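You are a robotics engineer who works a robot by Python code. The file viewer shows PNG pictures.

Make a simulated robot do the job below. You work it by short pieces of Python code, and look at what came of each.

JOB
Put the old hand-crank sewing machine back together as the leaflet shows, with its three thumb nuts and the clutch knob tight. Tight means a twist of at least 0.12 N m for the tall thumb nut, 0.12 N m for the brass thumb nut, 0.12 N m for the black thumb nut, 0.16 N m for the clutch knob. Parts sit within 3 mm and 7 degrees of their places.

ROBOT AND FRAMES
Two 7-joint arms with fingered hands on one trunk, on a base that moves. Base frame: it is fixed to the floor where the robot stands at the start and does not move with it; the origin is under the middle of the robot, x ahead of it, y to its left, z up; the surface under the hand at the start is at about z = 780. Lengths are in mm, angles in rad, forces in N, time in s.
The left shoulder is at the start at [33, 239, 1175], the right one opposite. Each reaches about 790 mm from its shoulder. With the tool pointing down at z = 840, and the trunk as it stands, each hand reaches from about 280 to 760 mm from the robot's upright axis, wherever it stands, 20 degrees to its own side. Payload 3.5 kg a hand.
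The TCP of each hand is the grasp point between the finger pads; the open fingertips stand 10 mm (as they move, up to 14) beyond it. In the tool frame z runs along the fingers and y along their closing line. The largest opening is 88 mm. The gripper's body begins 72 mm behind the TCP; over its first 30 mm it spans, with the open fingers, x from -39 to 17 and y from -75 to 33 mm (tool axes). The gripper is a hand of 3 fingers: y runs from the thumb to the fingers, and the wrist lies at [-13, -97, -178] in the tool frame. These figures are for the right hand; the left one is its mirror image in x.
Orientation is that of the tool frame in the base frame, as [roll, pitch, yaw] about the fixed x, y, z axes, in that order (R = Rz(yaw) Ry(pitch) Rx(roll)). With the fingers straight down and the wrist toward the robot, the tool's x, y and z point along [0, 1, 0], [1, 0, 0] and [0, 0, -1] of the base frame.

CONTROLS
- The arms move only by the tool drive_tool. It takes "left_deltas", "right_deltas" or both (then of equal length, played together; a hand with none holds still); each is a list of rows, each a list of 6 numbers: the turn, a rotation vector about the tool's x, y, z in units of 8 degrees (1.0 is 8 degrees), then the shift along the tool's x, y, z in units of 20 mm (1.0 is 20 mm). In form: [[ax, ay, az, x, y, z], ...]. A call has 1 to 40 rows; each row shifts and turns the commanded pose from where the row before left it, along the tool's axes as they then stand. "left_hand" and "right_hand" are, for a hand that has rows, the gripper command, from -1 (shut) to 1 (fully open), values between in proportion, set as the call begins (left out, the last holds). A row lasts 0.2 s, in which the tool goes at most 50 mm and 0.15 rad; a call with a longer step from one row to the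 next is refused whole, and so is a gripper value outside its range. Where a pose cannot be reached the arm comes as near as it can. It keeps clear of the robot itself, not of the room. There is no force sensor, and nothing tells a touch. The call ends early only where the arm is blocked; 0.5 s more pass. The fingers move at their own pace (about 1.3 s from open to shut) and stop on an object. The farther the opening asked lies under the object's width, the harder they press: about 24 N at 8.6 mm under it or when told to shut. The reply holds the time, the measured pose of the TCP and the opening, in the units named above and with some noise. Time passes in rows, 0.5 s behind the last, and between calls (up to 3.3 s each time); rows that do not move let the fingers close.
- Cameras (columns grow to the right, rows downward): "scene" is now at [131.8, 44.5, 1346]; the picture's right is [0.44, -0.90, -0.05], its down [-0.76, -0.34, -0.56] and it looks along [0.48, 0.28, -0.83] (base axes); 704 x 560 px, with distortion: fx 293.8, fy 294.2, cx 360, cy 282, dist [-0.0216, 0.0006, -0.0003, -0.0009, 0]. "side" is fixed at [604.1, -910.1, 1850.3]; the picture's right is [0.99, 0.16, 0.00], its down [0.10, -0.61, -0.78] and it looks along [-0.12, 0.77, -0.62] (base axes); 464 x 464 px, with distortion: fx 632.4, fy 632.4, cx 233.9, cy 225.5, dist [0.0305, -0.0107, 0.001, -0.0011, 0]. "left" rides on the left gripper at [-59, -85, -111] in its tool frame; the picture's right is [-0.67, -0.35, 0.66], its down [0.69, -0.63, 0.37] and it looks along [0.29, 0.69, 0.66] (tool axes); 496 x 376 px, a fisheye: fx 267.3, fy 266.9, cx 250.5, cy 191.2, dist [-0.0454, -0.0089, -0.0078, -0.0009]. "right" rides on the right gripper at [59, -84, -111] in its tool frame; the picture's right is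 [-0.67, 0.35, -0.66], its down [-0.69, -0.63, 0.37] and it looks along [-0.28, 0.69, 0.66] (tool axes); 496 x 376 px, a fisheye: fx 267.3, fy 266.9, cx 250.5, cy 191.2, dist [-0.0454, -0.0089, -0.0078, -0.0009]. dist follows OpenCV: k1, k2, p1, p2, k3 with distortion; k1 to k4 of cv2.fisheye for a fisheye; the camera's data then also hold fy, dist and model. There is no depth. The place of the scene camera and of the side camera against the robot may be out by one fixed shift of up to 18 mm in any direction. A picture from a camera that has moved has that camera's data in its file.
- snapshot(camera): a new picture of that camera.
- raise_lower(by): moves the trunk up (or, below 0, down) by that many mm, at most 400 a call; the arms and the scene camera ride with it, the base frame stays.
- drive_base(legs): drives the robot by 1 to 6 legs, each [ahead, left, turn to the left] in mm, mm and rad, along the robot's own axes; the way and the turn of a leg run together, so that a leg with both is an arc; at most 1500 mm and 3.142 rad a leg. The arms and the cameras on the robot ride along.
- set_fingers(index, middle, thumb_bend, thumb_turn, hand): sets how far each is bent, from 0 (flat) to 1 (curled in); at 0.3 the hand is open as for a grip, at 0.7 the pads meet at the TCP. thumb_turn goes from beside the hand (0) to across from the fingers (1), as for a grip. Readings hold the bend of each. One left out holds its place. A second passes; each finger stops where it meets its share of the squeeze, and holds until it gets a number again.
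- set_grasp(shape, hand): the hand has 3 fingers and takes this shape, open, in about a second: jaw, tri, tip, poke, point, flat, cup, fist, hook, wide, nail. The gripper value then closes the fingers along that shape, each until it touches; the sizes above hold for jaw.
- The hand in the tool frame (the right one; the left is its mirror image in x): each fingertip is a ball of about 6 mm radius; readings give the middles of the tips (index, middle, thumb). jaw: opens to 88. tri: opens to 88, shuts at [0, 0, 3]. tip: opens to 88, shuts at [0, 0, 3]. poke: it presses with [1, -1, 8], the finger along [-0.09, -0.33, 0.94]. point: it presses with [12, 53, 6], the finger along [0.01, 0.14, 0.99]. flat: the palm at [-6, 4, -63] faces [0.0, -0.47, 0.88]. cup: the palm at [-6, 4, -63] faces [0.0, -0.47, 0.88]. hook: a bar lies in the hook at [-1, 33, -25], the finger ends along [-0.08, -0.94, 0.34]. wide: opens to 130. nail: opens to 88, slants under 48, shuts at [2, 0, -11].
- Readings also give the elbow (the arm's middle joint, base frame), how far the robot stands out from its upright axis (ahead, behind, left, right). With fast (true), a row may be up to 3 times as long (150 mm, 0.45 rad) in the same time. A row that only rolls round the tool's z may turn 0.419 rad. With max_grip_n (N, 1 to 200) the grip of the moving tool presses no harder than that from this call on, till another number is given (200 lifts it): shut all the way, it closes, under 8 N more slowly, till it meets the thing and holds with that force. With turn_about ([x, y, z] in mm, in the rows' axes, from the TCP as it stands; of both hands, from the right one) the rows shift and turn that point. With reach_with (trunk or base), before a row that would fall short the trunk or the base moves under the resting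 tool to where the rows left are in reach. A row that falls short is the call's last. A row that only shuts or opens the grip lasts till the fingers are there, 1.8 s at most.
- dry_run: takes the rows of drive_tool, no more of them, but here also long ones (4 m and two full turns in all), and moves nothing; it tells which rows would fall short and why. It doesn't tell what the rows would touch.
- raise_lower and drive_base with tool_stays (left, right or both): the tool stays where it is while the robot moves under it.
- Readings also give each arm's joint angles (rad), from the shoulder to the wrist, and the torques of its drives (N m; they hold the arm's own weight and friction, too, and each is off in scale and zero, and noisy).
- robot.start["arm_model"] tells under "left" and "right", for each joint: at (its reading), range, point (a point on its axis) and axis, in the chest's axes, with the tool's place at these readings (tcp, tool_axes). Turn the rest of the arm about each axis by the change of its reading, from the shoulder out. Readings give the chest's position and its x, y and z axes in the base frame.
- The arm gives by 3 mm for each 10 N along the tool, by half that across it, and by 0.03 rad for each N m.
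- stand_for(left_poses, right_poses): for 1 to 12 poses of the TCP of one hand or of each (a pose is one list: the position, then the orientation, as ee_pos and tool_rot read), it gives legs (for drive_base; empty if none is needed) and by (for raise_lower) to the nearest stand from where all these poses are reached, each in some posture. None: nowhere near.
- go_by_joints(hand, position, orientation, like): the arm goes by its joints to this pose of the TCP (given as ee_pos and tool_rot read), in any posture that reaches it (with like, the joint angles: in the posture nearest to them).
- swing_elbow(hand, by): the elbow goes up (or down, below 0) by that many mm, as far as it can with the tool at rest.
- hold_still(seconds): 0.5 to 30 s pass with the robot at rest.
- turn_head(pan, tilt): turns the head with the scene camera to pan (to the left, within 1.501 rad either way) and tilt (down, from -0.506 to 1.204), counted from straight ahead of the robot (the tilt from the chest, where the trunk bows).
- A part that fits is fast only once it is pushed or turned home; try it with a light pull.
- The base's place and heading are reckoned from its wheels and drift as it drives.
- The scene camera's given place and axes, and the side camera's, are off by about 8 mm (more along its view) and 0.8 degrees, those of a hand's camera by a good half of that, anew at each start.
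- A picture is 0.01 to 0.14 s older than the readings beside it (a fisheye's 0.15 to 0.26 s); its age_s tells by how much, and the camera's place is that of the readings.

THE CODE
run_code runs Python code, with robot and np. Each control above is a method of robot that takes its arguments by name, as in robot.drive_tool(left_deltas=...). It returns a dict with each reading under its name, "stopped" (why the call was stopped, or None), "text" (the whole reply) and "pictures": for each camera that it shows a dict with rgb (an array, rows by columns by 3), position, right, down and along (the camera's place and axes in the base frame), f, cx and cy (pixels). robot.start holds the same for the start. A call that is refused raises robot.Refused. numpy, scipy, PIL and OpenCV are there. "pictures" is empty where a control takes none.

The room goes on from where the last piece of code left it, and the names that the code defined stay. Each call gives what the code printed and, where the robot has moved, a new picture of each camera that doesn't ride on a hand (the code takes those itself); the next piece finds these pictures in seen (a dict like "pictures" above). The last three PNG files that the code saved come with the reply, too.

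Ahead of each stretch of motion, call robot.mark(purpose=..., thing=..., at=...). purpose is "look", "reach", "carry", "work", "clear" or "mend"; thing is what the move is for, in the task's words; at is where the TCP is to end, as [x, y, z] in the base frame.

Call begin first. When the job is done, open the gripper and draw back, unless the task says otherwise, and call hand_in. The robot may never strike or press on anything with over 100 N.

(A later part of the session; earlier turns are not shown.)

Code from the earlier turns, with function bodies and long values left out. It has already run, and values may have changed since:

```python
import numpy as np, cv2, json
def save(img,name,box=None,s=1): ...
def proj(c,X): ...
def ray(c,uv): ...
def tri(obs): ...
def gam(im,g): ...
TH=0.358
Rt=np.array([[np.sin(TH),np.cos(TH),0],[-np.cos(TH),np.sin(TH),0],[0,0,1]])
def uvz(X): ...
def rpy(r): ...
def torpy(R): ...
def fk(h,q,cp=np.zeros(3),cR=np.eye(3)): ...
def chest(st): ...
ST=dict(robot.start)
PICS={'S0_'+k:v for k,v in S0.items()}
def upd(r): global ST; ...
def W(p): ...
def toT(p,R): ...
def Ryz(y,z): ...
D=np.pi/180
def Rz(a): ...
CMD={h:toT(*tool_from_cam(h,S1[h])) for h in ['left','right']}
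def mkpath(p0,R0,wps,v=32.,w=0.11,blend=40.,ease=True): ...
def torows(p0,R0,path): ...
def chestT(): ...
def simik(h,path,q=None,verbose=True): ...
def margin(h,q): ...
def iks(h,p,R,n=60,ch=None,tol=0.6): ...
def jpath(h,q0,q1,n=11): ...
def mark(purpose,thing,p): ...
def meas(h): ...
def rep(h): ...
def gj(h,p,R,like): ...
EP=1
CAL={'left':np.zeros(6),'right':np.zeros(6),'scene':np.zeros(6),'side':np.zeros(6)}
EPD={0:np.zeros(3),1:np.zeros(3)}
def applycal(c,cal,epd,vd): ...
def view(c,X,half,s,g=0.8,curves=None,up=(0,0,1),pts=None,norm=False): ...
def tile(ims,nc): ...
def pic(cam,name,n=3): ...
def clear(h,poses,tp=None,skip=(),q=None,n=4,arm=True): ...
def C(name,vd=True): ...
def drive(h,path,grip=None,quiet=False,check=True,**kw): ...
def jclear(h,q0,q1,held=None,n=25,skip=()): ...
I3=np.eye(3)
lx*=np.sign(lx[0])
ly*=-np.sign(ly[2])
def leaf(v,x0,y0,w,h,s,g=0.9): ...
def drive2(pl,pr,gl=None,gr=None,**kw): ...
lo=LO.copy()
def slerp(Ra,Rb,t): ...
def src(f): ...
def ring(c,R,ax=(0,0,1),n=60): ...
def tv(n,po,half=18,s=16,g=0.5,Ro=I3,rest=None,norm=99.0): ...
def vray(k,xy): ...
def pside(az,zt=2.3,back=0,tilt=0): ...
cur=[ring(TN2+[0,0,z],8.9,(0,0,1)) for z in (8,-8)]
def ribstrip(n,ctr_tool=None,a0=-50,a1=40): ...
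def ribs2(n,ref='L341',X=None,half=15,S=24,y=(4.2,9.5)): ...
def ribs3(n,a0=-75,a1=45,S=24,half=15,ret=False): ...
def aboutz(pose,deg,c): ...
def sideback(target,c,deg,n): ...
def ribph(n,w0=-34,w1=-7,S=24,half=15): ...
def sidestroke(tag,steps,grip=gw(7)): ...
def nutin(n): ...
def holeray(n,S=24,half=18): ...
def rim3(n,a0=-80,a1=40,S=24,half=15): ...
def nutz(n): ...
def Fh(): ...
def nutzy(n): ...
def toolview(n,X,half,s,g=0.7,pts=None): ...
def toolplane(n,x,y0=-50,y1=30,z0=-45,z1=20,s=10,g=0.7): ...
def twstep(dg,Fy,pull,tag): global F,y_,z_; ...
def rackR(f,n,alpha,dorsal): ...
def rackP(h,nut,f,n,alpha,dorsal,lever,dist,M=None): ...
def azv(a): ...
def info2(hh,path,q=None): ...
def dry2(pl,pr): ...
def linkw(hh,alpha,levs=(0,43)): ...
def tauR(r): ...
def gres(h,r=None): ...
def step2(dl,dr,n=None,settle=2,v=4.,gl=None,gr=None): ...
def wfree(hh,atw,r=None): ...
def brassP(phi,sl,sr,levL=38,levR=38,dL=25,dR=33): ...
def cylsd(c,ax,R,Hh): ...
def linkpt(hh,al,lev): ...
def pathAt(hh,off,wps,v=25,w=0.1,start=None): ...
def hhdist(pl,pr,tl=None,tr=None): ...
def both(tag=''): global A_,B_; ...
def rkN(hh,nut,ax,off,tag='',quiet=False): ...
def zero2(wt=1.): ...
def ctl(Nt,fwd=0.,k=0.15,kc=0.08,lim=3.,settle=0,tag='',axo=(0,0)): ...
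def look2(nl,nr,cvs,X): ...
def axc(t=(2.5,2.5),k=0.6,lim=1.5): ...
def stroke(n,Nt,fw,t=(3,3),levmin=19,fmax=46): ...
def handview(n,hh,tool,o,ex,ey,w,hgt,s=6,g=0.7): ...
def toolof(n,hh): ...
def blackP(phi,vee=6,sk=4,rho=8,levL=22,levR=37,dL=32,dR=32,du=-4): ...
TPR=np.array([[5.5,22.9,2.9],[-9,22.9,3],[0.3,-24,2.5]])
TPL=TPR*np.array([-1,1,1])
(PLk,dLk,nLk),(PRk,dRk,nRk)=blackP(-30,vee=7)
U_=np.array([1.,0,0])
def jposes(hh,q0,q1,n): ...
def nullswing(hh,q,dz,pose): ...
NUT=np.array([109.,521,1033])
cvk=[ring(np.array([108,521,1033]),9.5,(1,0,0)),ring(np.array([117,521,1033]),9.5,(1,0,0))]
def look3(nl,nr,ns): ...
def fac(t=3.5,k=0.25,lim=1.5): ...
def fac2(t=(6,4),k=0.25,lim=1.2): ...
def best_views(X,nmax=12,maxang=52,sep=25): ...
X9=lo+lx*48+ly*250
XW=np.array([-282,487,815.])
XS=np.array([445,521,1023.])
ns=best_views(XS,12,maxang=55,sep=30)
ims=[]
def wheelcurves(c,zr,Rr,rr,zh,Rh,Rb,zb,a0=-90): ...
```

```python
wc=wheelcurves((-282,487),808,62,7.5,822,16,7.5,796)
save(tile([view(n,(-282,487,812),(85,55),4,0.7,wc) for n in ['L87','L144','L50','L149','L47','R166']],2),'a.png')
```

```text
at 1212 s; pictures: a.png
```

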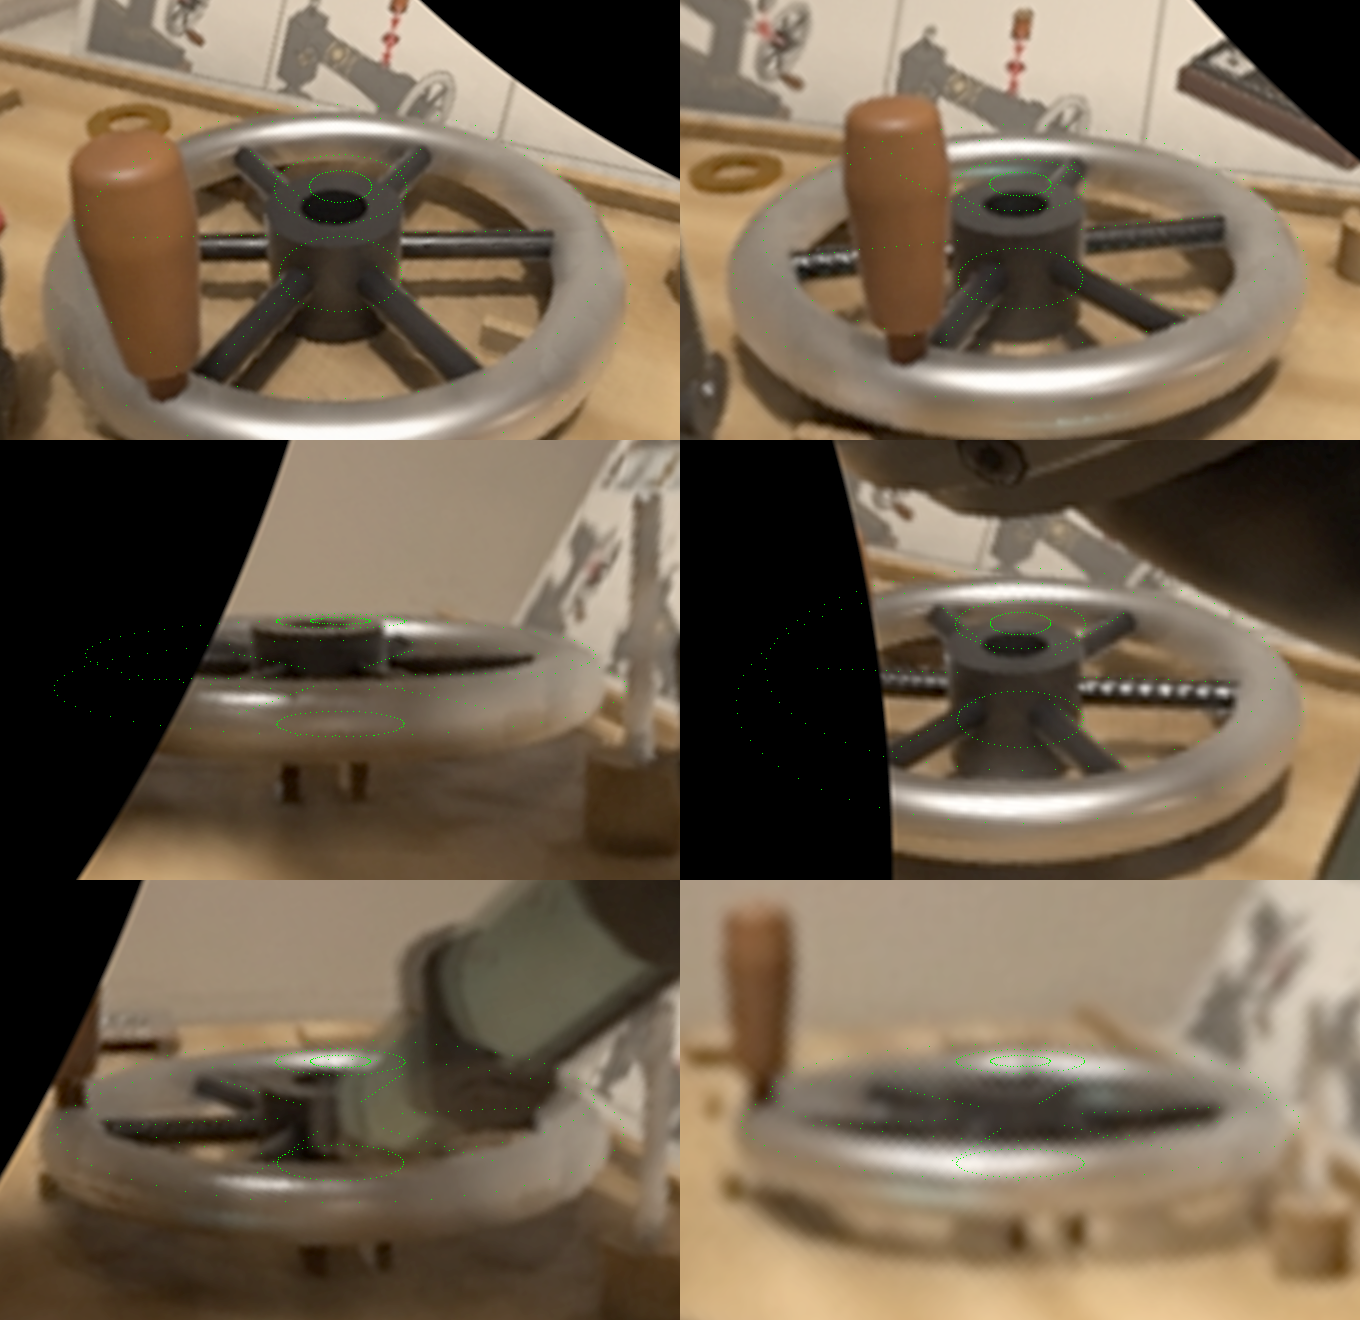

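```python
c=C('S54')
def onz(c,uv,z):
    d=ray(c,uv)[0]; return (c['position']+d*(z-c['position'][2])/d[2]).round()
for nm,uv,z in(('legR foot',(490,437),0),('legL foot',(250,392),0),('base front',(345,433),300),('base front',(345,433),200),('base FL',(283,455),250),('base FR',(470,462),250),('base R',(521,515),250),('base L',(262,490),250),('table FR',(657,419),779),('table BR',(600,250),779)):
    print(nm,onz(c,uv,z))
print(robot.start['stands out'] if 'stands out' in robot.start else None, robot.start.get('chest position'))
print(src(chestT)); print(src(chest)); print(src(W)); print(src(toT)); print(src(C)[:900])
cs=seen['side']; save(cv2.resize(gam(cs['rgb'],0.6),None,fx=2,fy=2,interpolation=cv2.INTER_CUBIC),'a.png')
```

```text
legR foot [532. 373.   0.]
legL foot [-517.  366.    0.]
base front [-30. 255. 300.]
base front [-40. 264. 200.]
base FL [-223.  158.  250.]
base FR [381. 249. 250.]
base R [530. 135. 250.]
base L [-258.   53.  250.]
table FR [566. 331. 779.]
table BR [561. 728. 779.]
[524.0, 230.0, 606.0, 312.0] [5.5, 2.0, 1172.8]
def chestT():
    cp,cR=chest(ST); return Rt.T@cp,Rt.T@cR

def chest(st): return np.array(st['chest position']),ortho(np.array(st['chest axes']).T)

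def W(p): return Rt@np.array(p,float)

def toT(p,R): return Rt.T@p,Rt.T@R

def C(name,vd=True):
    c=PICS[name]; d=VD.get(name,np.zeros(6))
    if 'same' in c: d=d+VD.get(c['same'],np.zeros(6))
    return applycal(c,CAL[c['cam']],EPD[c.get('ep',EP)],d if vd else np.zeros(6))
at 1212 s; pictures: a.png
```

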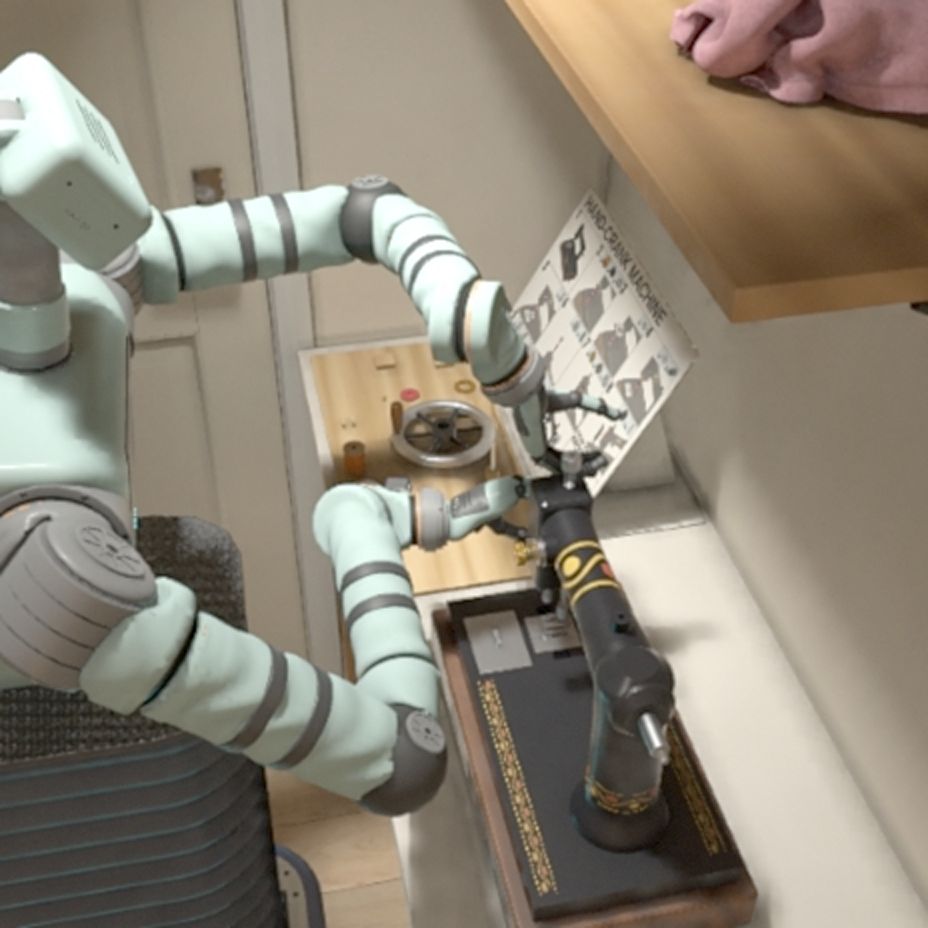

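```python
cp0,cR0=chestT(); BU=np.array([100.,20,0])
print(cp0,cR0.round(3), Rt.T@np.array([55.8,-83.8,0]))
def stand(u,v,hd,dz=0):
    Q=Rz(hd*D); return np.array([u,v,dz])+Q@(cp0-BU),Q@cR0
def Rdn(az): return Ryz(azv(az),np.array([0,0,-1.]))
def Rsh(roll): return Ryz(np.array([0,np.cos(roll*D),np.sin(roll*D)]),np.array([-1.,0,0]))
def scan(hh,p,R,st,n=14,k=2):
    out=[s for s in iks(hh,p,R,n=n,ch=st) if s[1][3][2]>860][:k]
    return ' | '.join('%s m%.2f e%s'%(q.round(1),margin(hh,q).min(),pts[3].round()) for q,pts in out) or 'none'
for s in((-180,20,0),(-120,20,15),(-50,20,25),(0,20,35)):
    st=stand(*s); print(s)
    print('  wheel',scan('right',(-283,485.5,797.5),Rdn(60),st))
    print('  washer',scan('right',(-402,538,797),Rdn(150),st))
    print('  knob',scan('right',(-194,364.5,800),Rdn(150),st))
for s in((100,20,0),(200,20,0),(300,20,0),(300,20,15)):
    st=stand(*s); print(s)
    for r_ in(60,0,-60): print('  place',r_,scan('right',(440,521,1023),Rsh(r_),st,k=1))
```

```text
[  96.955   33.127 1172.9  ] [[ 0.001 -1.    -0.002]
 [ 0.993  0.001  0.12 ]
 [-0.12  -0.002  0.993]] [98.039 22.899  0.   ]
(-180, 20, 0)
  wheel [ 1.3 -0.  -1.5  1.1  1.3 -2.   2.7] m0.28 e[ -48.  345. 1053.] | [ 1.9 -0.2 -2.2  1.1 -2.   1.3 -1.1] m0.21 e[-121.  340. 1175.]
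  washer [ 1.4 -0.3 -1.1  0.4  1.4 -0.8  0. ] m0.13 e[-110.  316. 1063.] | [ 1.7 -0.3 -2.5  0.4 -0.2  0.5  2.5] m0.03 e[-132.  316. 1103.]
  knob [ 0.6  0.5 -1.   2.1  0.9 -1.4  0.7] m0.45 e[165. 236. 934.] | [ 1.2  0.7 -1.6  2.1  0.7 -1.   1.3] m0.44 e[ 166.  352. 1075.]
(-120, 20, 15)
  wheel [ 1.6  0.1 -1.9  1.2 -2.5  1.7 -1.2] m0.39 e[ -81.  397. 1135.] | [ 1.1  0.  -1.1  1.2  2.6  2.3 -2. ] m0.27 e[ -36.  359. 1002.]
  washer [ 1.  -0.3 -0.   0.7  0.4 -1.1  0. ] m0.06 e[-101.  308. 1006.] | [ 1.8 -0.1 -2.5  0.7 -0.3  0.2  2.9] m0.03 e[-122.  365. 1143.]
  knob [ 1.   0.7 -1.4  2.1  0.7 -1.3  1.4] m0.37 e[ 170.  399. 1029.] | [-0.  -0.2 -0.4  2.1  0.6 -1.8  0. ] m0.16 e[ 24.  89. 879.]
(-50, 20, 25)
  wheel [ 1.7  0.  -2.   1.  -2.2  1.6 -1.2] m0.42 e[ -87.  390. 1143.] | [ 0.9 -0.2 -0.6  1.   2.   2.3 -2.2] m0.22 e[-44. 316. 973.]
  washer [ 1.5 -0.  -1.9  0.5  1.9 -0.5  0.5] m0.39 e[ -79.  382. 1096.] | [ 1.3 -0.  -1.2  0.5  1.3 -0.8  0.5] m0.38 e[ -68.  378. 1065.]
  knob [ 0.4  0.3 -0.8  2.1  0.7 -1.6  0.9] m0.44 e[169. 292. 893.] | [-0.1 -0.4 -0.3  2.1  2.5  1.7  2.2] m0.03 e[ 47.  98. 892.]
(0, 20, 35)
  wheel [ 1.1  0.  -0.8  1.   1.  -2.4  2.9] m0.15 e[-35. 366. 999.] | [ 0.9 -0.3 -0.2  0.9  1.7  2.2 -2.3] m0.10 e[-53. 290. 971.]
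  washer [ 1.4  0.1 -1.7  0.5  1.6 -0.6  0.6] m0.47 e[ -67.  400. 1088.] | [ 1.2 -0.2  0.1  0.5  0.2 -1.   0.2] m0.21 e[ -75.  349. 1034.]
  knob [ 0.2  0.1 -0.5  2.1  2.6  1.7  2.8] m0.22 e[146. 236. 869.] | [-0.  -0.3 -0.3  2.   0.3 -1.6  0.2] m0.07 e[ 85. 131. 886.]
(100, 20, 0)
  place 60 [ 0.7  1.1 -0.8  1.  -2.1 -1.9 -0.9] m0.74 e[ 577.  226. 1053.]
  place 0 [ 0.5  1.4 -0.7  1.5  0.   1.   2.3] m0.67 e[ 627.  160. 1124.]
  place -60 [ 0.4  0.9  0.2  1.4 -1.9  1.9 -2.3] m0.66 e[ 571.  192. 1013.]
(200, 20, 0)
  place 60 [ 0.9  1.2 -1.3  1.3  0.3  1.7  0.8] m1.19 e[ 676.  254. 1095.]
  place 0 [ 1.3  1.5 -1.9  1.8 -1.8 -1.  -0.9] m0.70 e[ 703.  230. 1205.]
  place -60 [ 0.5  0.9  0.   1.7  2.2 -1.6  2.1] m0.64 e[ 663.  195. 1003.]
(300, 20, 0)
  place 60 [ 0.6  0.8 -0.7  1.5 -0.1  1.1  1.2] m1.04 e[733. 227. 991.]
  place 0 [ 1.5  1.3 -2.   1.9  1.2  0.9  1.3] m0.57 e[ 769.  281. 1209.]
  place -60 [ 0.9  1.3 -0.8  1.9 -1.3  0.7 -1.6] m0.62 e[ 795.  237. 1125.]
(300, 20, 15)
  place 60 [ 0.1  0.4  0.3  1.7 -1.   1.3  1.8] m0.83 e[636. 199. 899.]
  place 0 [-0.1  1.3 -0.2  2.1  0.3  0.3  2.2] m0.44 e[ 795.  206. 1072.]
  place -60 [ 0.2  1.7 -0.4  2.1 -0.8  0.5 -1.9] m0.44 e[ 794.  254. 1193.]
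at 1212 s; pictures: none, as the robot has not moved
```

```python
CH=None
def chestT():
    if CH is not None: return CH
    cp,cR=chest(ST); return Rt.T@cp,Rt.T@cR
def ride(P,s0,s1):
    Q=Rz((s1[2]-s0[2])*D); return np.array([s1[0],s1[1],0])+Q@(P[0]-np.array([s0[0],s0[1],0])),Q@P[1]
S0=(100,20,0)
pL0,RL0=CMD['left']; pR0,RR0=CMD['right']
unl=mkpath(pL0,RL0,[(pL0-nLk*9+dLk*7-U_*5,None),(pL0-nLk*24+dLk*4-U_*14,None)],v=6,w=0.1,ease=False)
unr=mkpath(pR0,RR0,[(pR0-nRk*9-dRk*3-U_*4,None),(pR0-nRk*22-dRk*10-U_*13,None)],v=5.5,w=0.1,ease=False)
for SP in((-50,10,25),(-90,10,22),(-120,15,15)):
    CH=None
    trR=(np.array([45,440,1000.]),Rdn(60-SP[2]))
    pr=unr+mkpath(*unr[-1],[((40,465,965),slerp(RR0,trR[1],0.3)),trR],v=22,w=0.1); print(SP); q1=info2('right',pr)
    st=stand(*SP); CH=st; P1=ride(trR,S0,SP); print('  after ride',P1[0].round())
    path=mkpath(*P1,[((-283,485.5,900),Rdn(60)),((-283,485.5,797.5),None)],v=22); q2=info2('right',path,q1)
    CH=None
```

```text
(-50, 10, 25)
right 20 ok False [ 0.82 -0.37 -0.52  1.5   1.2   2.83 -2.97] mg 0.03 (row 11, q7) maxdq 0.15 elb [188. 244. 964.] wr [  -9.  394. 1109.]
  after ride [-277.  367. 1000.]
right 14 ok False [ 0.89 -0.27 -0.43  0.96  1.88  2.18 -2.29] mg 0.03 (row 0, q6) maxdq 0.17 elb [-55. 286. 971.] wr [-320.  395.  975.]
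(-90, 10, 22)
right 20 ok False [ 0.83 -0.37 -0.54  1.49  1.23  2.82 -2.97] mg 0.03 (row 11, q7) maxdq 0.16 elb [187. 246. 966.] wr [ -14.  392. 1111.]
  after ride [-298.  379. 1000.]
right 14 ok False [ 0.78 -0.25 -0.46  1.14  1.82  2.23 -2.41] mg 0.03 (row 0, q7) maxdq 0.13 elb [-61. 273. 949.] wr [-320.  395.  975.]
(-120, 15, 15)
right 19 ok False [ 0.8  -0.37 -0.57  1.55  1.31  2.73 -2.97] mg 0.03 (row 11, q7) maxdq 0.16 elb [189. 240. 960.] wr [ -11.  379. 1112.]
  after ride [-282.  406. 1000.]
right 13 ok False [ 0.76 -0.28 -0.54  1.14  1.86  2.2  -2.42] mg 0.03 (row 0, q7) maxdq 0.13 elb [-67. 263. 948.] wr [-320.  395.  975.]
at 1212 s; pictures: none, as the robot has not moved
```

```python
for SP in((-100,15,20),(-140,20,12),(-170,20,5),(-170,20,15)):
  for tp_ in ((70,470,985),):
    CH=None
    trR=(np.array(tp_,float),slerp(RR0,Rdn(90),0.15))
    pr=unr+mkpath(*unr[-1],[trR],v=14,w=0.1); print(SP); q1=info2('right',pr)
    st=stand(*SP); CH=st; P1=ride(trR,S0,SP); print('  after ride',P1[0].round())
    path=mkpath(*P1,[((-283,485.5,895),Rdn(60)),((-283,485.5,797.5),None)],v=22); q2=info2('right',path,q1)
    for dz in(40,80):
        q3=nullswing('right',q2,dz,path[-1]); print('   swing',dz,q3.round(2),'mg %.2f'%margin('right',q3).min())
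    CH=None
```

```text
(-100, 15, 20)
right 13 ok True [ 0.88  0.21 -1.16  2.05  1.6   2.38 -2.74] mg 0.26 (row 12, q7) maxdq 0.08 elb [339. 298. 959.] wr [  67.  278. 1050.]
  after ride [-282.  428.  985.]
right 16 ok True [ 0.79 -0.2  -0.58  1.16  1.89  2.29 -2.4 ] mg 0.03 (row 7, q7) maxdq 0.14 elb [-56. 286. 949.] wr [-320.  395.  975.]
   swing 40 [ 1.02  0.02 -0.99  1.17  2.41  2.37 -2.11] mg 0.42
   swing 80 [ 1.19  0.11 -1.25  1.18  2.83  2.25 -1.83] mg 0.03
(-140, 20, 12)
right 13 ok True [ 0.88  0.21 -1.16  2.05  1.6   2.38 -2.74] mg 0.26 (row 12, q7) maxdq 0.08 elb [339. 298. 959.] wr [  67.  278. 1050.]
  after ride [-263.  454.  985.]
right 16 ok True [ 0.76 -0.23 -0.65  1.2   1.91  2.24 -2.43] mg 0.03 (row 7, q7) maxdq 0.13 elb [-64. 269. 944.] wr [-320.  395.  975.]
   swing 40 [ 1.   -0.02 -1.03  1.21  2.41  2.33 -2.14] mg 0.38
   swing 80 [ 1.18  0.06 -1.28  1.22  2.81  2.23 -1.87] mg 0.06
(-170, 20, 5)
right 13 ok True [ 0.88  0.21 -1.16  2.05  1.6   2.38 -2.74] mg 0.26 (row 12, q7) maxdq 0.08 elb [339. 298. 959.] wr [  67.  278. 1050.]
  after ride [-239.  466.  985.]
right 15 ok True [ 0.77 -0.25 -0.72  1.19  1.99  2.19 -2.42] mg 0.07 (row 6, q7) maxdq 0.13 elb [-70. 257. 947.] wr [-320.  395.  975.]
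   swing 40 [ 1.02 -0.06 -1.08  1.2   2.47  2.25 -2.14] mg 0.34
   swing 80 [ 1.2   0.02 -1.31  1.21  2.85  2.16 -1.88] mg 0.02
(-170, 20, 15)
right 13 ok True [ 0.88  0.21 -1.16  2.05  1.6   2.38 -2.74] mg 0.26 (row 12, q7) maxdq 0.08 elb [339. 298. 959.] wr [  67.  278. 1050.]
  after ride [-315.  447.  985.]
right 16 ok False [ 0.57 -0.25 -0.48  1.4   1.71  2.21 -2.6 ] mg 0.03 (row 5, q7) maxdq 0.19 elb [-89. 236. 917.] wr [-320.  395.  975.]
   swing 40 [ 0.86  0.09 -0.94  1.42  2.19  2.48 -2.32] mg 0.38
   swing 80 [ 1.04  0.2  -1.17  1.42  2.56  2.41 -2.04] mg 0.30
at 1212 s; pictures: none, as the robot has not moved
```

```python
def mgpath(hh,path,q):
    s=simik(hh,path,q,verbose=False); mg=np.array([margin(hh,o[0]) for o in s]); i,j=np.unravel_index(mg.argmin(),mg.shape)
    return (mg.min() if all(o[1] for o in s) else -1),j+1,s[-1][0],s[-1][2][3]
CH=None
trR=(np.array([70,455,985.]),RR0); pr=unr+mkpath(*unr[-1],[trR],v=14,w=0.1); q1=info2('right',pr)
res=[]
for u_ in(-60,-100,-140,-175):
  for hd in(5,15,25):
    for dz in(0,60,120):
        SP=(u_,15,hd); CH=stand(*SP,dz); P1=ride(trR,S0,SP); P1=(P1[0]+[0,0,dz],P1[1])
        Rm=Rz(-(90+hd-60)*D*0.8)@P1[1]; Rm=slerp(Rm,Rdn(60),0.45)
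        path=mkpath(*P1,[((-283,485.5,915),Rm),((-283,485.5,865),Rdn(60)),((-283,485.5,797.5),None)],v=22)
        m,j,q2,e=mgpath('right',path,q1); m2,j2,_,_=mgpath('right',mkpath(*path[-1],[((-283,485.5,860),None)],v=22),q2)
        res.append((round(min(m,m2),2),SP,dz,j,q2.round(2),e.round()))
CH=None
for r in sorted(res,key=lambda r:-r[0])[:12]: print(r)
```

```text
right 13 ok True [ 0.8   0.18 -1.23  2.04  1.41  2.33 -2.7 ] mg 0.30 (row 12, q7) maxdq 0.07 elb [337. 279. 941.] wr [  63.  256. 1024.]
(np.float64(0.31), (-175, 15, 15), 120, np.int64(2), array([ 0.68, -0.1 , -0.78,  1.  ,  2.25,  1.83, -1.98]), array([ -70.,  272., 1043.]))
(np.float64(0.25), (-100, 15, 25), 120, np.int64(2), array([ 0.76, -0.16, -0.65,  0.81,  2.23,  1.82, -1.88]), array([ -66.,  292., 1061.]))
(np.float64(0.25), (-175, 15, 15), 60, np.int64(6), array([ 0.65, -0.08, -0.71,  1.24,  2.07,  2.1 , -2.26]), array([-62., 269., 979.]))
(np.float64(0.24), (-140, 15, 25), 120, np.int64(6), array([ 0.64, -0.03, -0.7 ,  1.06,  2.2 ,  1.93, -1.98]), array([ -59.,  293., 1036.]))
(np.float64(0.22), (-140, 15, 15), 60, np.int64(2), array([ 0.73, -0.18, -0.68,  1.06,  2.09,  2.03, -2.18]), array([-62., 272., 997.]))
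(np.float64(0.22), (-175, 15, 25), 120, np.int64(6), array([ 0.56,  0.07, -0.72,  1.23,  2.19,  1.99, -2.03]), array([ -56.,  293., 1023.]))
(np.float64(0.2), (-100, 15, 25), 60, np.int64(6), array([ 0.72, -0.12, -0.6 ,  1.09,  2.03,  2.12, -2.17]), array([-52., 293., 993.]))
(np.float64(0.19), (-140, 15, 25), 60, np.int64(6), array([ 0.61, -0.02, -0.63,  1.3 ,  2.  ,  2.2 , -2.27]), array([-52., 291., 973.]))
(np.float64(0.18), (-140, 15, 15), 120, np.int64(2), array([ 0.78, -0.22, -0.73,  0.76,  2.27,  1.73, -1.9 ]), array([ -77.,  272., 1066.]))
(np.float64(0.17), (-175, 15, 25), 60, np.int64(6), array([ 0.53,  0.06, -0.63,  1.45,  1.98,  2.25, -2.33]), array([-54., 289., 961.]))
(np.float64(0.16), (-60, 15, 25), 60, np.int64(2), array([ 0.86, -0.24, -0.54,  0.82,  2.1 ,  1.98, -2.04]), array([ -56.,  293., 1024.]))
(np.float64(0.16), (-140, 15, 15), 0, np.int64(7), array([ 0.74, -0.19, -0.62,  1.25,  1.89,  2.28, -2.46]), array([-63., 272., 938.]))
at 1212 s; pictures: none, as the robot has not moved
```

```python
cp,cR=chestT()
pl=unl+mkpath(*unl[-1],[(unl[-1][0]+np.array([-70,-20,70]),None)],v=20,w=0.1); ql=info2('left',pl); clear('left',pl[5:],tp=TPL)
SP=(-150,15,20)
for q in ([0,0.1,0,0.5,1.6,-0.6,0],[-0.2,0.1,-0.2,1.0,1.6,-0.8,-0.5],[-0.5,0.1,-0.3,1.7,1.6,-0.8,-0.5],[0.3,0.05,-0.3,2.3,1.6,-0.8,-0.5],[0.5,0.,-0.2,2.3,1.6,-1.2,-0.8]):
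    p,R,pts,_=fk('left',np.array(q,float),cp,cR); cam=p+R@np.array([-59,-85,-111.])
    f=lambda x:ride((x,I3),S0,SP)[0].round()
    print(q,'tcp',p.round(),'z',R[:,2].round(1),'elb',pts[3].round(),'wr',pts[5].round(),'| at stand tcp',f(p),'elb',f(pts[3]),'wr',f(pts[5]),'cam',f(cam),jclear('left',ql,q))
```

```text
left 14 ok True [ 1.65  0.87 -1.    1.92  1.87 -1.93 -1.07] mg 0.59 (row 13, q4) maxdq 0.04 elb [-260.  364. 1234.] wr [  11.  428. 1306.]
clear: [('plate', (4.3, 'middle', 0)), ('head', (8.9, 'middle', 0)), ('blacknut', (9.7, 'middle', 0)), ('pinhi', (17.7, 'middle', 0))] | IK fail [] q end [ 1.655  0.873 -1.001  1.922  1.873 -1.93  -1.069] mg 0.59
[0, 0.1, 0, 0.5, 1.6, -0.6, 0] tcp [-86. 194. 432.] z [ 0.8 -0.1 -0.5] elb [-171.   64.  869.] wr [-198.  144.  594.] | at stand tcp [-385.  115.  432.] elb [-420.  -36.  869.] wr [-472.   30.  594.] cam [-425.  115.  578.] [('table', (-60, 'forearm', 18)), ('tray', (-53, 'wrist', 17)), ('leaflet', (-43, 'middle', 19))]
[-0.2, 0.1, -0.2, 1.0, 1.6, -0.8, -0.5] tcp [ -3. 189. 500.] z [ 0.7 -0.3 -0.6] elb [-166.    1.  876.] wr [-151.  157.  635.] | at stand tcp [-304.  139.  500.] elb [-393.  -94.  876.] wr [-432.   58.  635.] cam [-339.   90.  640.] [('table', (-60, 'wrist', 18)), ('tray', (-49, 'wrist', 18)), ('wood', (-22, 'index', 13))]
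[-0.5, 0.1, -0.3, 1.7, 1.6, -0.8, -0.5] tcp [ 55. 225. 663.] z [ 0.8 -0.1 -0.6] elb [-156.  -87.  910.] wr [-110.  149.  752.] | at stand tcp [-262.  193.  663.] elb [-354. -173.  910.] wr [-391.   64.  752.] cam [-298.   92.  770.] [('table', (-28, 'middle', 20)), ('tray', (-13, 'flange', 19)), ('wood', (-8, 'thumb', 12))]
[0.3, 0.05, -0.3, 2.3, 1.6, -0.8, -0.5] tcp [ 138.  388. 1143.] z [ 0.9  0.3 -0.2] elb [-141.  155.  877.] wr [ -47.  338. 1077.] | at stand tcp [-240.  374. 1143.] elb [-423.   59.  877.] wr [-397.  264. 1077.] cam [-299.  249. 1081.] [('head', (6, 'middle', 5)), ('plate', (9, 'middle', 5)), ('blacknut', (24, 'middle', 4))]
[0.5, 0.0, -0.2, 2.3, 1.6, -1.2, -0.8] tcp [ 149.  400. 1160.] z [ 0.8  0.5 -0.2] elb [-120.  211.  899.] wr [ -48.  356. 1136.] | at stand tcp [-234.  388. 1160.] elb [-422.  119.  899.] wr [-404.  280. 1136.] cam [-319.  287. 1086.] [('head', (14, 'index', 6)), ('plate', (17, 'index', 5)), ('tallnut', (30, 'thumb', 7))]
at 1212 s; pictures: none, as the robot has not moved
```

```python
pl=unl+mkpath(*unl[-1],[(unl[-1][0]+np.array([-50,-10,50]),None)],v=18,w=0.1); ql=info2('left',pl)
for q in ([0.5,0.1,0.0,2.2,1.6,-0.6,-0.5],[0.55,0.05,0.0,2.25,1.7,-0.9,-0.8],[0.6,0.0,0.05,2.3,1.7,-0.7,-1.0]):
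    p,R,pts,_=fk('left',np.array(q,float),cp,cR); cam=p+R@np.array([-59,-85,-111.])
    f=lambda x:ride((x,I3),S0,SP)[0].round()
    print(q,'tcp',p.round(),'z',R[:,2].round(1),'elb',pts[3].round(),'wr',pts[5].round(),'| at stand tcp',f(p),'elb',f(pts[3]),'wr',f(pts[5]),'cam',f(cam),jclear('left',ql,q))
jpath('left',ql,q,n=6)
info2('right',pr); clear('right',pr[5:])
```

```text
left 12 ok True [ 1.63  0.8  -1.03  1.87  1.8  -1.91 -1.07] mg 0.64 (row 11, q4) maxdq 0.04 elb [-242.  374. 1221.] wr [  31.  438. 1286.]
[0.5, 0.1, 0.0, 2.2, 1.6, -0.6, -0.5] tcp [  37.  484. 1228.] z [0.8 0.5 0. ] elb [-156.  216.  901.] wr [-111.  393. 1123.] | at stand tcp [-368.  430. 1228.] elb [-457.  112.  901.] wr [-476.  294. 1123.] cam [-380.  305. 1143.] [('tallnut', (8, 'middle', 4)), ('head', (13, 'index', 5)), ('topstud', (14, 'middle', 4))]
[0.55, 0.05, 0.0, 2.25, 1.7, -0.9, -0.8] tcp [  73.  450. 1229.] z [ 0.8  0.6 -0. ] elb [-138.  228.  907.] wr [-100.  383. 1146.] | at stand tcp [-323.  410. 1229.] elb [-445.  129.  907.] wr [-462.  288. 1146.] cam [-366.  304. 1129.] [('tallnut', (12, 'middle', 4)), ('head', (14, 'index', 5)), ('topstud', (18, 'middle', 4))]
[0.6, 0.0, 0.05, 2.3, 1.7, -0.7, -1.0] tcp [  39.  440. 1296.] z [0.7 0.7 0.3] elb [-122.  239.  914.] wr [-103.  373. 1167.] | at stand tcp [-351.  388. 1296.] elb [-434.  145.  914.] wr [-461.  277. 1167.] cam [-367.  306. 1170.] [('tallnut', (13, 'middle', 4)), ('topstud', (20, 'middle', 4)), ('head', (22, 'index', 4))]
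0.0 tcp [  38.  571. 1133.] z [ 0.026  0.938 -0.345] elb [-242.  374. 1221.] wr [  31.  438. 1286.]
0.2 tcp [ 135.  501. 1108.] z [ 0.344  0.814 -0.468] elb [-219.  381. 1151.] wr [  43.  412. 1266.]
0.4 tcp [ 194.  436. 1138.] z [ 0.625  0.648 -0.434] elb [-197.  370. 1080.] wr [  31.  396. 1253.]
0.6 tcp [ 199.  403. 1203.] z [ 0.809  0.533 -0.247] elb [-174.  341. 1013.] wr [  -0.  388. 1237.]
0.8 tcp [ 145.  410. 1268.] z [0.844 0.535 0.023] elb [-149.  296.  956.] wr [ -48.  384. 1210.]
1.0 tcp [  39.  440. 1296.] z [0.704 0.66  0.262] elb [-122.  239.  914.] wr [-103.  373. 1167.]
right 13 ok True [ 0.8   0.18 -1.23  2.04  1.41  2.33 -2.7 ] mg 0.30 (row 12, q7) maxdq 0.07 elb [337. 279. 941.] wr [  63.  256. 1024.]
clear: [('plate', (5.3, 'middle', 0)), ('head', (10.6, 'middle', 0)), ('pinlo', (10.8, 'middle', 1)), ('blacknut', (11.6, 'middle', 1))] | IK fail [] q end [ 0.803  0.184 -1.227  2.042  1.41   2.331 -2.697] mg 0.30
at 1212 s; pictures: none, as the robot has not moved
```

```python
SP=(-100,15,25)
pl=unl+mkpath(*unl[-1],[(unl[-1][0]+np.array([-55,-40,95]),None)],v=20,w=0.1); ql=info2('left',pl)
qpark=np.array([0.62,-0.05,-0.05,2.28,1.7,-0.7,-1.0])
p,R,pts,_=fk('left',qpark,cp,cR); f=lambda x:ride((x,I3),S0,SP)[0].round()
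print('tcp',p.round(),'elb',pts[3].round(),'wr',pts[5].round(),'| at stand tcp',f(p),'elb',f(pts[3]),'wr',f(pts[5]),jclear('left',ql,qpark)); hhdist(pl[5:],pr[5:],TPL,TPR); clear('left',pl[5:],tp=TPL)
mark('clear','black thumb nut',pr[-1][0])
drive2(pl,pr+[pr[-1]])
pic('left','L377',1); pic('right','R173',1); pic('scene','S59',1)
save(tile([view(n,NUT,40,5.5,0.6,cvk) for n in('L377','R173','S59')],3),'a.png')
```

```text
left 14 ok True [ 1.75  0.86 -1.01  1.94  1.97 -1.98 -0.98] mg 0.58 (row 13, q4) maxdq 0.06 elb [-249.  364. 1258.] wr [  26.  408. 1331.]
tcp [  81.  422. 1298.] elb [-103.  241.  917.] wr [ -68.  372. 1170.] | at stand tcp [-287.  371. 1298.] elb [-378.  130.  917.] wr [-401.  263. 1170.] [('tallnut', (44, 'middle', 3)), ('topstud', (54, 'middle', 3)), ('head', (56, 'index', 4))]
hand-hand (33.4, 0, 'index', 'index')
clear: [('plate', (4.3, 'middle', 0)), ('head', (8.9, 'middle', 0)), ('blacknut', (9.7, 'middle', 0)), ('pinhi', (17.7, 'middle', 0))] | IK fail [] q end [ 1.747  0.859 -1.013  1.936  1.967 -1.978 -0.983] mg 0.58
left t 1215.5 pos [  32.181  538.356 1178.9  ] err [-0.586 -2.348  0.876] rot err deg [ 0.061 -0.209  0.058] w 37.0 q [1.756, 0.862, -1.025, 1.927, 1.967, -1.962, -0.993] elb [-247.  357. 1262.] chest z 1173.3
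right t 1215.5 pos [ 71.023 452.395 984.2  ] err [ 1.023 -2.605 -0.8  ] rot err deg [ 0.032 -0.251 -0.06 ] w 33.7 q [0.806, 0.19, -1.229, 2.042, 1.414, 2.335, -2.698] elb [339. 275. 945.] chest z 1173.3
at 1216 s; pictures: scene, side, a.png
```

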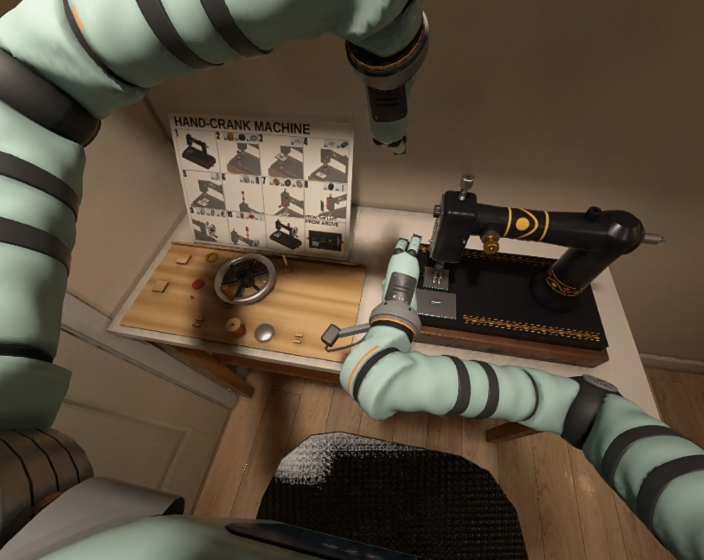

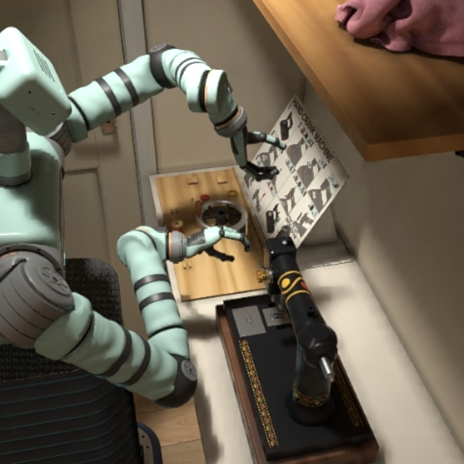

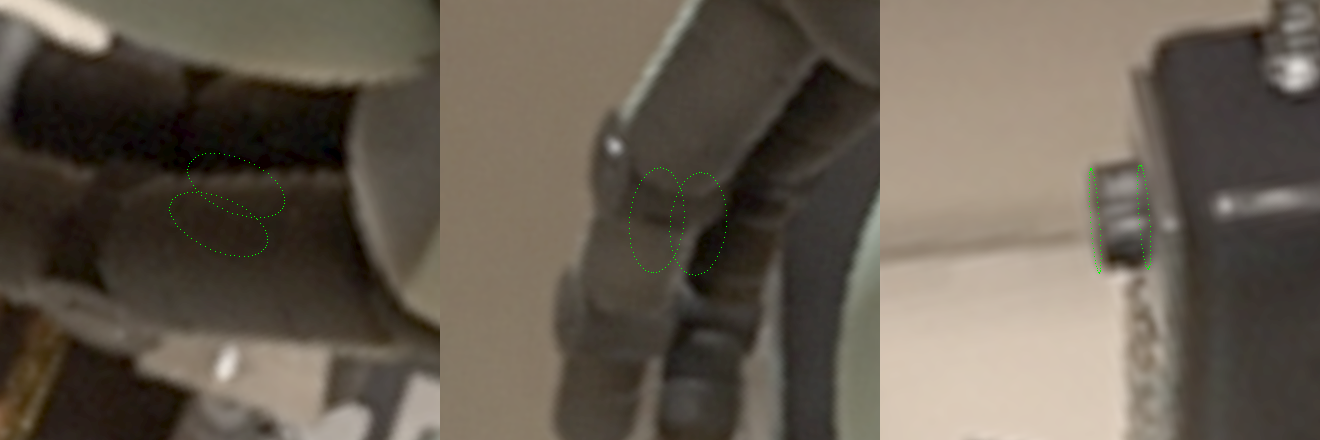

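```python
def basenow():
    x,y,th=ST['robot x, y, heading']; p=Rt.T@np.array([x,y,0]); return (p[0],p[1],(th-TH)/D)
def base_to(S,**kw):
    u,v,hd=basenow(); th=(S[2]-hd)*D; d=np.array([S[0]-u,S[1]-v]); a=hd*D+th/2; sc=np.sinc(th/2/np.pi)
    ahead=(-np.sin(a)*d[0]+np.cos(a)*d[1])/sc; left=(-np.cos(a)*d[0]-np.sin(a)*d[1])/sc
    print('leg',round(ahead,1),round(left,1),round(th,3))
    r=upd(robot.drive_base(legs=[[float(ahead),float(left),float(th)]],**kw)); print('base',np.round(basenow(),1),r['stopped'])
    global EP
    EP=max(EPD)+1; EPD[EP]=np.zeros(3)
    for hh in CMD: CMD[hh]=meas(hh)
    return r
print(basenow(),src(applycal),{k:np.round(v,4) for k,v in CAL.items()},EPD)
cp,cR=chestT(); p,R,_,_=fk('left',qpark,cp,cR)
mark('reach','handwheel',(-283,485.5,797.5))
gj('left',p,R,qpark)
```

```text
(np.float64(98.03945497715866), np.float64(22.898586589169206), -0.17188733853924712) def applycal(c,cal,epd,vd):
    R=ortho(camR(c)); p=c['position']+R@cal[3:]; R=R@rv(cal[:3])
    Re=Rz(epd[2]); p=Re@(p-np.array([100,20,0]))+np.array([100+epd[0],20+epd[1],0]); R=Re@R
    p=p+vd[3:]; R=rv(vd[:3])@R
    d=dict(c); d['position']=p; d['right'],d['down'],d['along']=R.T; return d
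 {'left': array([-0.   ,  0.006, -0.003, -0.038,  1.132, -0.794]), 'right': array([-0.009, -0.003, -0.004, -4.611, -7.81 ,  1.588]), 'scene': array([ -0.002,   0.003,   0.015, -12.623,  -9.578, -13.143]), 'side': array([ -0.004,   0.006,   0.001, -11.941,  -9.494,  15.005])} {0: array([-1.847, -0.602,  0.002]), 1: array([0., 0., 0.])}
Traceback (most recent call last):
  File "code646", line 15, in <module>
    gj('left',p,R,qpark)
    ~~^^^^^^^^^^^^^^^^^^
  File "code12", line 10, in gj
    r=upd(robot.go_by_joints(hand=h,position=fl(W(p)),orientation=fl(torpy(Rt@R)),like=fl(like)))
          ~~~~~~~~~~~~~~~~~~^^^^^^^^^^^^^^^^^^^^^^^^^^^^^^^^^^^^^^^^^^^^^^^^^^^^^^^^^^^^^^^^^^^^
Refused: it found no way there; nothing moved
at 1216 s; pictures: scene, side
```

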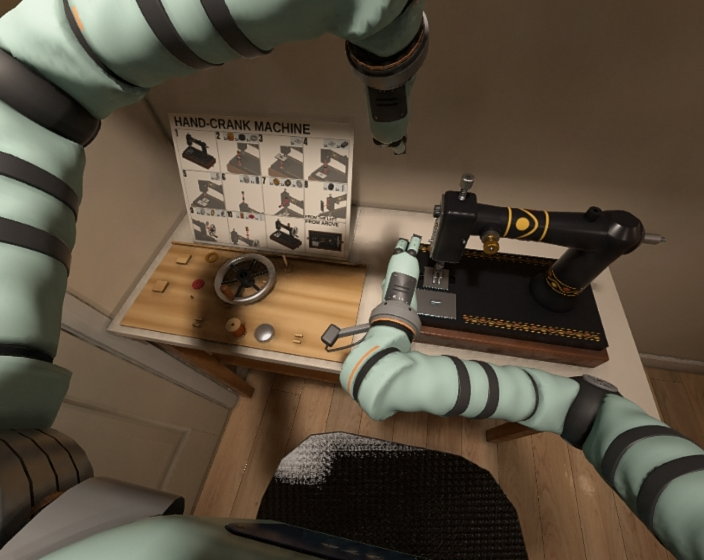

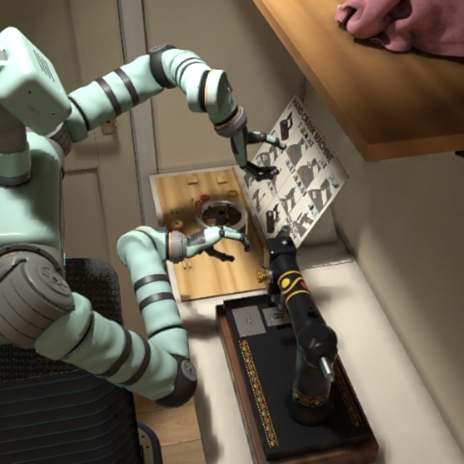

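```python
def jdev(hh,q0,q1):
    cp,cR=chestT(); P=np.array([fk(hh,np.array(q0)*(1-t)+np.array(q1)*t,cp,cR)[0] for t in np.linspace(0,1,21)])
    d=P[-1]-P[0]; t=np.clip((P-P[0])@d/(d@d),0,1); return round(np.linalg.norm(P-P[0]-np.outer(t,d),axis=1).max()),round(min(P[0,2],P[-1,2])-P[:,2].min())
ql=np.array(ST['left_joint angles'])
for q in (qpark,[0.8,0.0,-0.1,2.2,1.7,-1.2,-1.0],[0.9,0.0,-0.1,2.1,1.8,-1.5,-1.0],[0.9,-0.05,-0.1,2.0,1.2,-1.3,-0.6],[0.8,0.0,-0.05,2.2,1.0,-1.0,-0.5],[0.85,0.0,-0.05,2.15,2.2,-1.3,-1.2]):
    p,R,pts,_=fk('left',np.array(q),cp,cR); cam=p+R@np.array([-59,-85,-111.])
    print(q,jdev('left',ql,q),'tcp',p.round(),'cam',cam.round(),'elb',pts[3].round(),'wr',pts[5].round(),'| stand tcp',f(p),'elb',f(pts[3]),'wr',f(pts[5]),jclear('left',ql,q)[0])
```

```text
[ 0.62 -0.05 -0.05  2.28  1.7  -0.7  -1.  ] (188, 48) tcp [  83.  415. 1301.] cam [  31.  349. 1174.] elb [-102.  236.  918.] wr [ -66.  366. 1172.] | stand tcp [-282.  366. 1301.] elb [-374.  126.  918.] wr [-396.  258. 1172.] ('tallnut', (47, 'middle', 3))
[0.8, 0.0, -0.1, 2.2, 1.7, -1.2, -1.0] (109, 40) tcp [ 157.  406. 1258.] cam [  45.  373. 1162.] elb [-103.  281.  952.] wr [ -39.  379. 1214.] | stand tcp [-211.  390. 1258.] elb [-395.  166.  952.] wr [-377.  282. 1214.] ('tallnut', (48, 'middle', 4))
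[0.9, 0.0, -0.1, 2.1, 1.8, -1.5, -1.0] (73, 34) tcp [ 180.  413. 1229.] cam [  45.  396. 1162.] elb [-96. 302. 973.] wr [ -23.  398. 1234.] | stand tcp [-194.  405. 1229.] elb [-397.  188.  973.] wr [-371.  306. 1234.] ('tallnut', (50, 'middle', 4))
[0.9, -0.05, -0.1, 2.0, 1.2, -1.3, -0.6] (62, 20) tcp [ 169.  520. 1212.] cam [  68.  421. 1157.] elb [-81. 298. 973.] wr [  -6.  420. 1222.] | stand tcp [-248.  498. 1212.] elb [-382.  190.  973.] wr [-365.  332. 1222.] ('tallnut', (44, 'index', 6))
[0.8, 0.0, -0.05, 2.2, 1.0, -1.0, -0.5] (131, 19) tcp [  98.  509. 1270.] cam [  38.  403. 1180.] elb [-105.  282.  952.] wr [ -52.  383. 1216.] | stand tcp [-309.  457. 1270.] elb [-396.  166.  952.] wr [-391.  280. 1216.] ('tallnut', (47, 'index', 5))
[0.85, 0.0, -0.05, 2.15, 2.2, -1.3, -1.2] (128, 39) tcp [ 143.  345. 1287.] cam [  38.  365. 1179.] elb [-101.  292.  962.] wr [ -44.  393. 1226.] | stand tcp [-198.  328. 1287.] elb [-397.  177.  962.] wr [-388.  292. 1226.] ('tallnut', (55, 'middle', 3))
at 1216 s; pictures: none, as the robot has not moved
```

```python
qpark=np.array([0.78,0.02,-0.05,2.2,1.05,-1.0,-0.5]); p,R,_,_=fk('left',qpark,cp,cR); print(jdev('left',ql,qpark))
gj('left',p,R,qpark)
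print(ST['stands out'])
upd(robot.raise_lower(by=100)); print(ST['chest position'],ST['chest axes'])
base_to(SP)
print(ST['stands out'],chestT()[0]); rep('left'); rep('right')
pic('scene','S60',1); pic('right','R174',1); pic('left','L378',1)
wc=wheelcurves((-283,485.5),804.5,62,8,817,16.3,8,787.5)
save(tile([view(n,(-282,487,812),(100,75),3.3,0.7,wc) for n in ['S60','R174']],2),'a.png')
```

```text
(127, 21)
Traceback (most recent call last):
  File "code648", line 2, in <module>
    gj('left',p,R,qpark)
    ~~^^^^^^^^^^^^^^^^^^
  File "code12", line 10, in gj
    r=upd(robot.go_by_joints(hand=h,position=fl(W(p)),orientation=fl(torpy(Rt@R)),like=fl(like)))
          ~~~~~~~~~~~~~~~~~~^^^^^^^^^^^^^^^^^^^^^^^^^^^^^^^^^^^^^^^^^^^^^^^^^^^^^^^^^^^^^^^^^^^^
Refused: it found no way there; nothing moved
at 1216 s; pictures: scene, side
```

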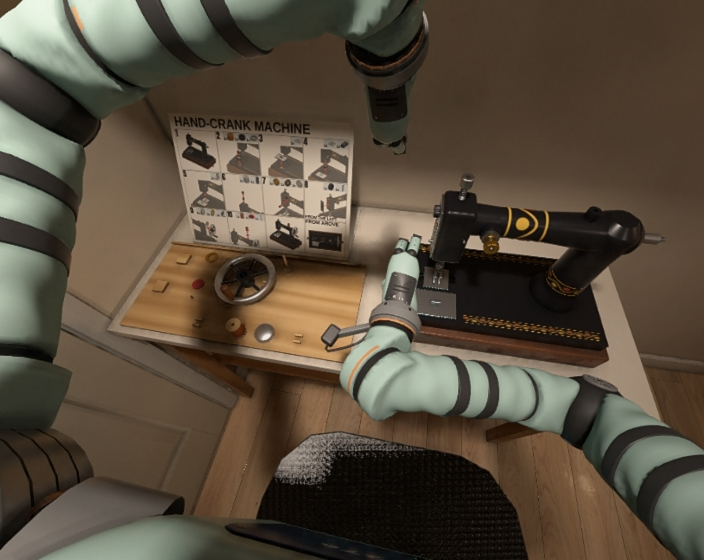

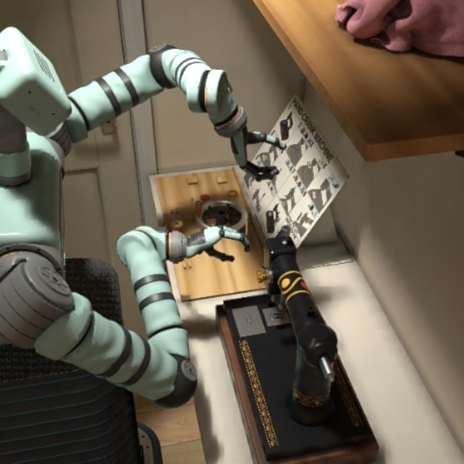

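```python
print(np.abs(rpy(torpy(Rt@R))-Rt@R).max(),torpy(Rt@R))
path=mkpath(*CMD['left'],[(p,R)],v=25,w=0.12); q1=info2('left',path)
print(robot.dry_run(left_deltas=torows(*CMD['left'],path))['text'][:300])
for dz in(-100,-200,-260):
    q3=nullswing('left',q1,dz,path[-1]); e=fk('left',q3,cp,cR)[2][3]; print(dz,q3.round(2),e.round(),f(e))
```

```text
5.551115123125783e-16 [ 1.73  -0.552  1.271]
left 22 ok True [ 0.82  0.31 -0.21  2.2   0.88 -0.76 -0.24] mg 0.31 (row 21, q4) maxdq 0.11 elb [-189.  297.  970.] wr [ -57.  385. 1210.]
every row is in reach
left fingertips at the last pose, as now bent (base frame): [[509.0, 70.0, 1278.0], [513.0, 82.0, 1286.0], [511.0, 100.0, 1240.0]]
-100 [ 0.78 -0.08  0.    2.2   1.09 -1.09 -0.57] [-85. 272. 947.] [-374.  165.  947.]
-200 [ 0.78 -0.08  0.    2.2   1.09 -1.09 -0.57] [-85. 272. 947.] [-374.  165.  947.]
-260 [ 0.78 -0.08  0.    2.2   1.09 -1.09 -0.57] [-85. 272. 947.] [-374.  165.  947.]
at 1216 s; pictures: scene, side
```

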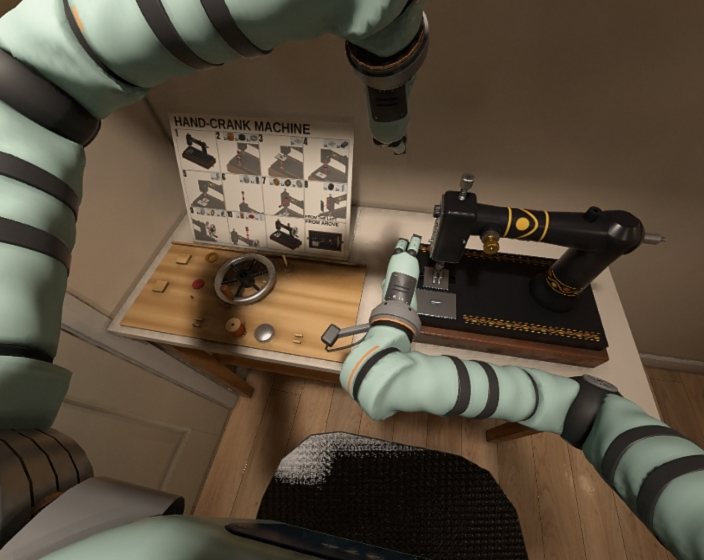

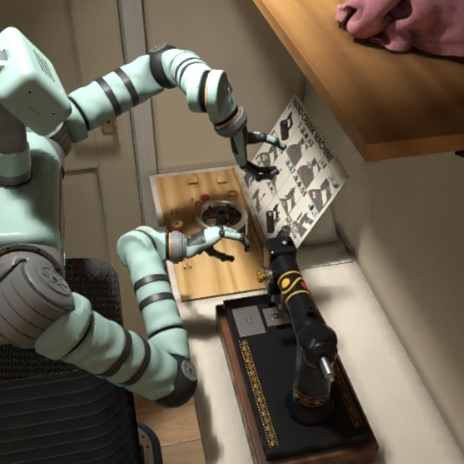

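```python
drive('left',path)
upd(robot.swing_elbow(hand='left',by=-25)); rep('left')
e=uvz(ST['left_elbow']); print(e.round(),f(e),ST['stands out'])
```

```text
left t 1220.2 pos [  96.194  504.264 1261.4  ] err [-0.323 -3.287  1.085] rot err deg [-0.033 -0.412 -0.026] w 37.0 q [0.813, 0.278, -0.201, 2.218, 0.874, -0.791, -0.241] elb [-184.  298.  966.] chest z 1174.2
left t 1221.1 pos [  96.298  505.4   1260.4  ] err [-0.218 -2.151  0.085] rot err deg [ 0.138 -0.11   0.003] w 37.0 q [0.784, -0.021, -0.035, 2.213, 1.052, -1.04, -0.508] elb [-105.  276.  948.] chest z 1173.2
[-105.  276.  948.] [-394.  161.  948.] [504.0, 245.0, 306.0, 314.0]
at 1221 s; pictures: scene, side
```

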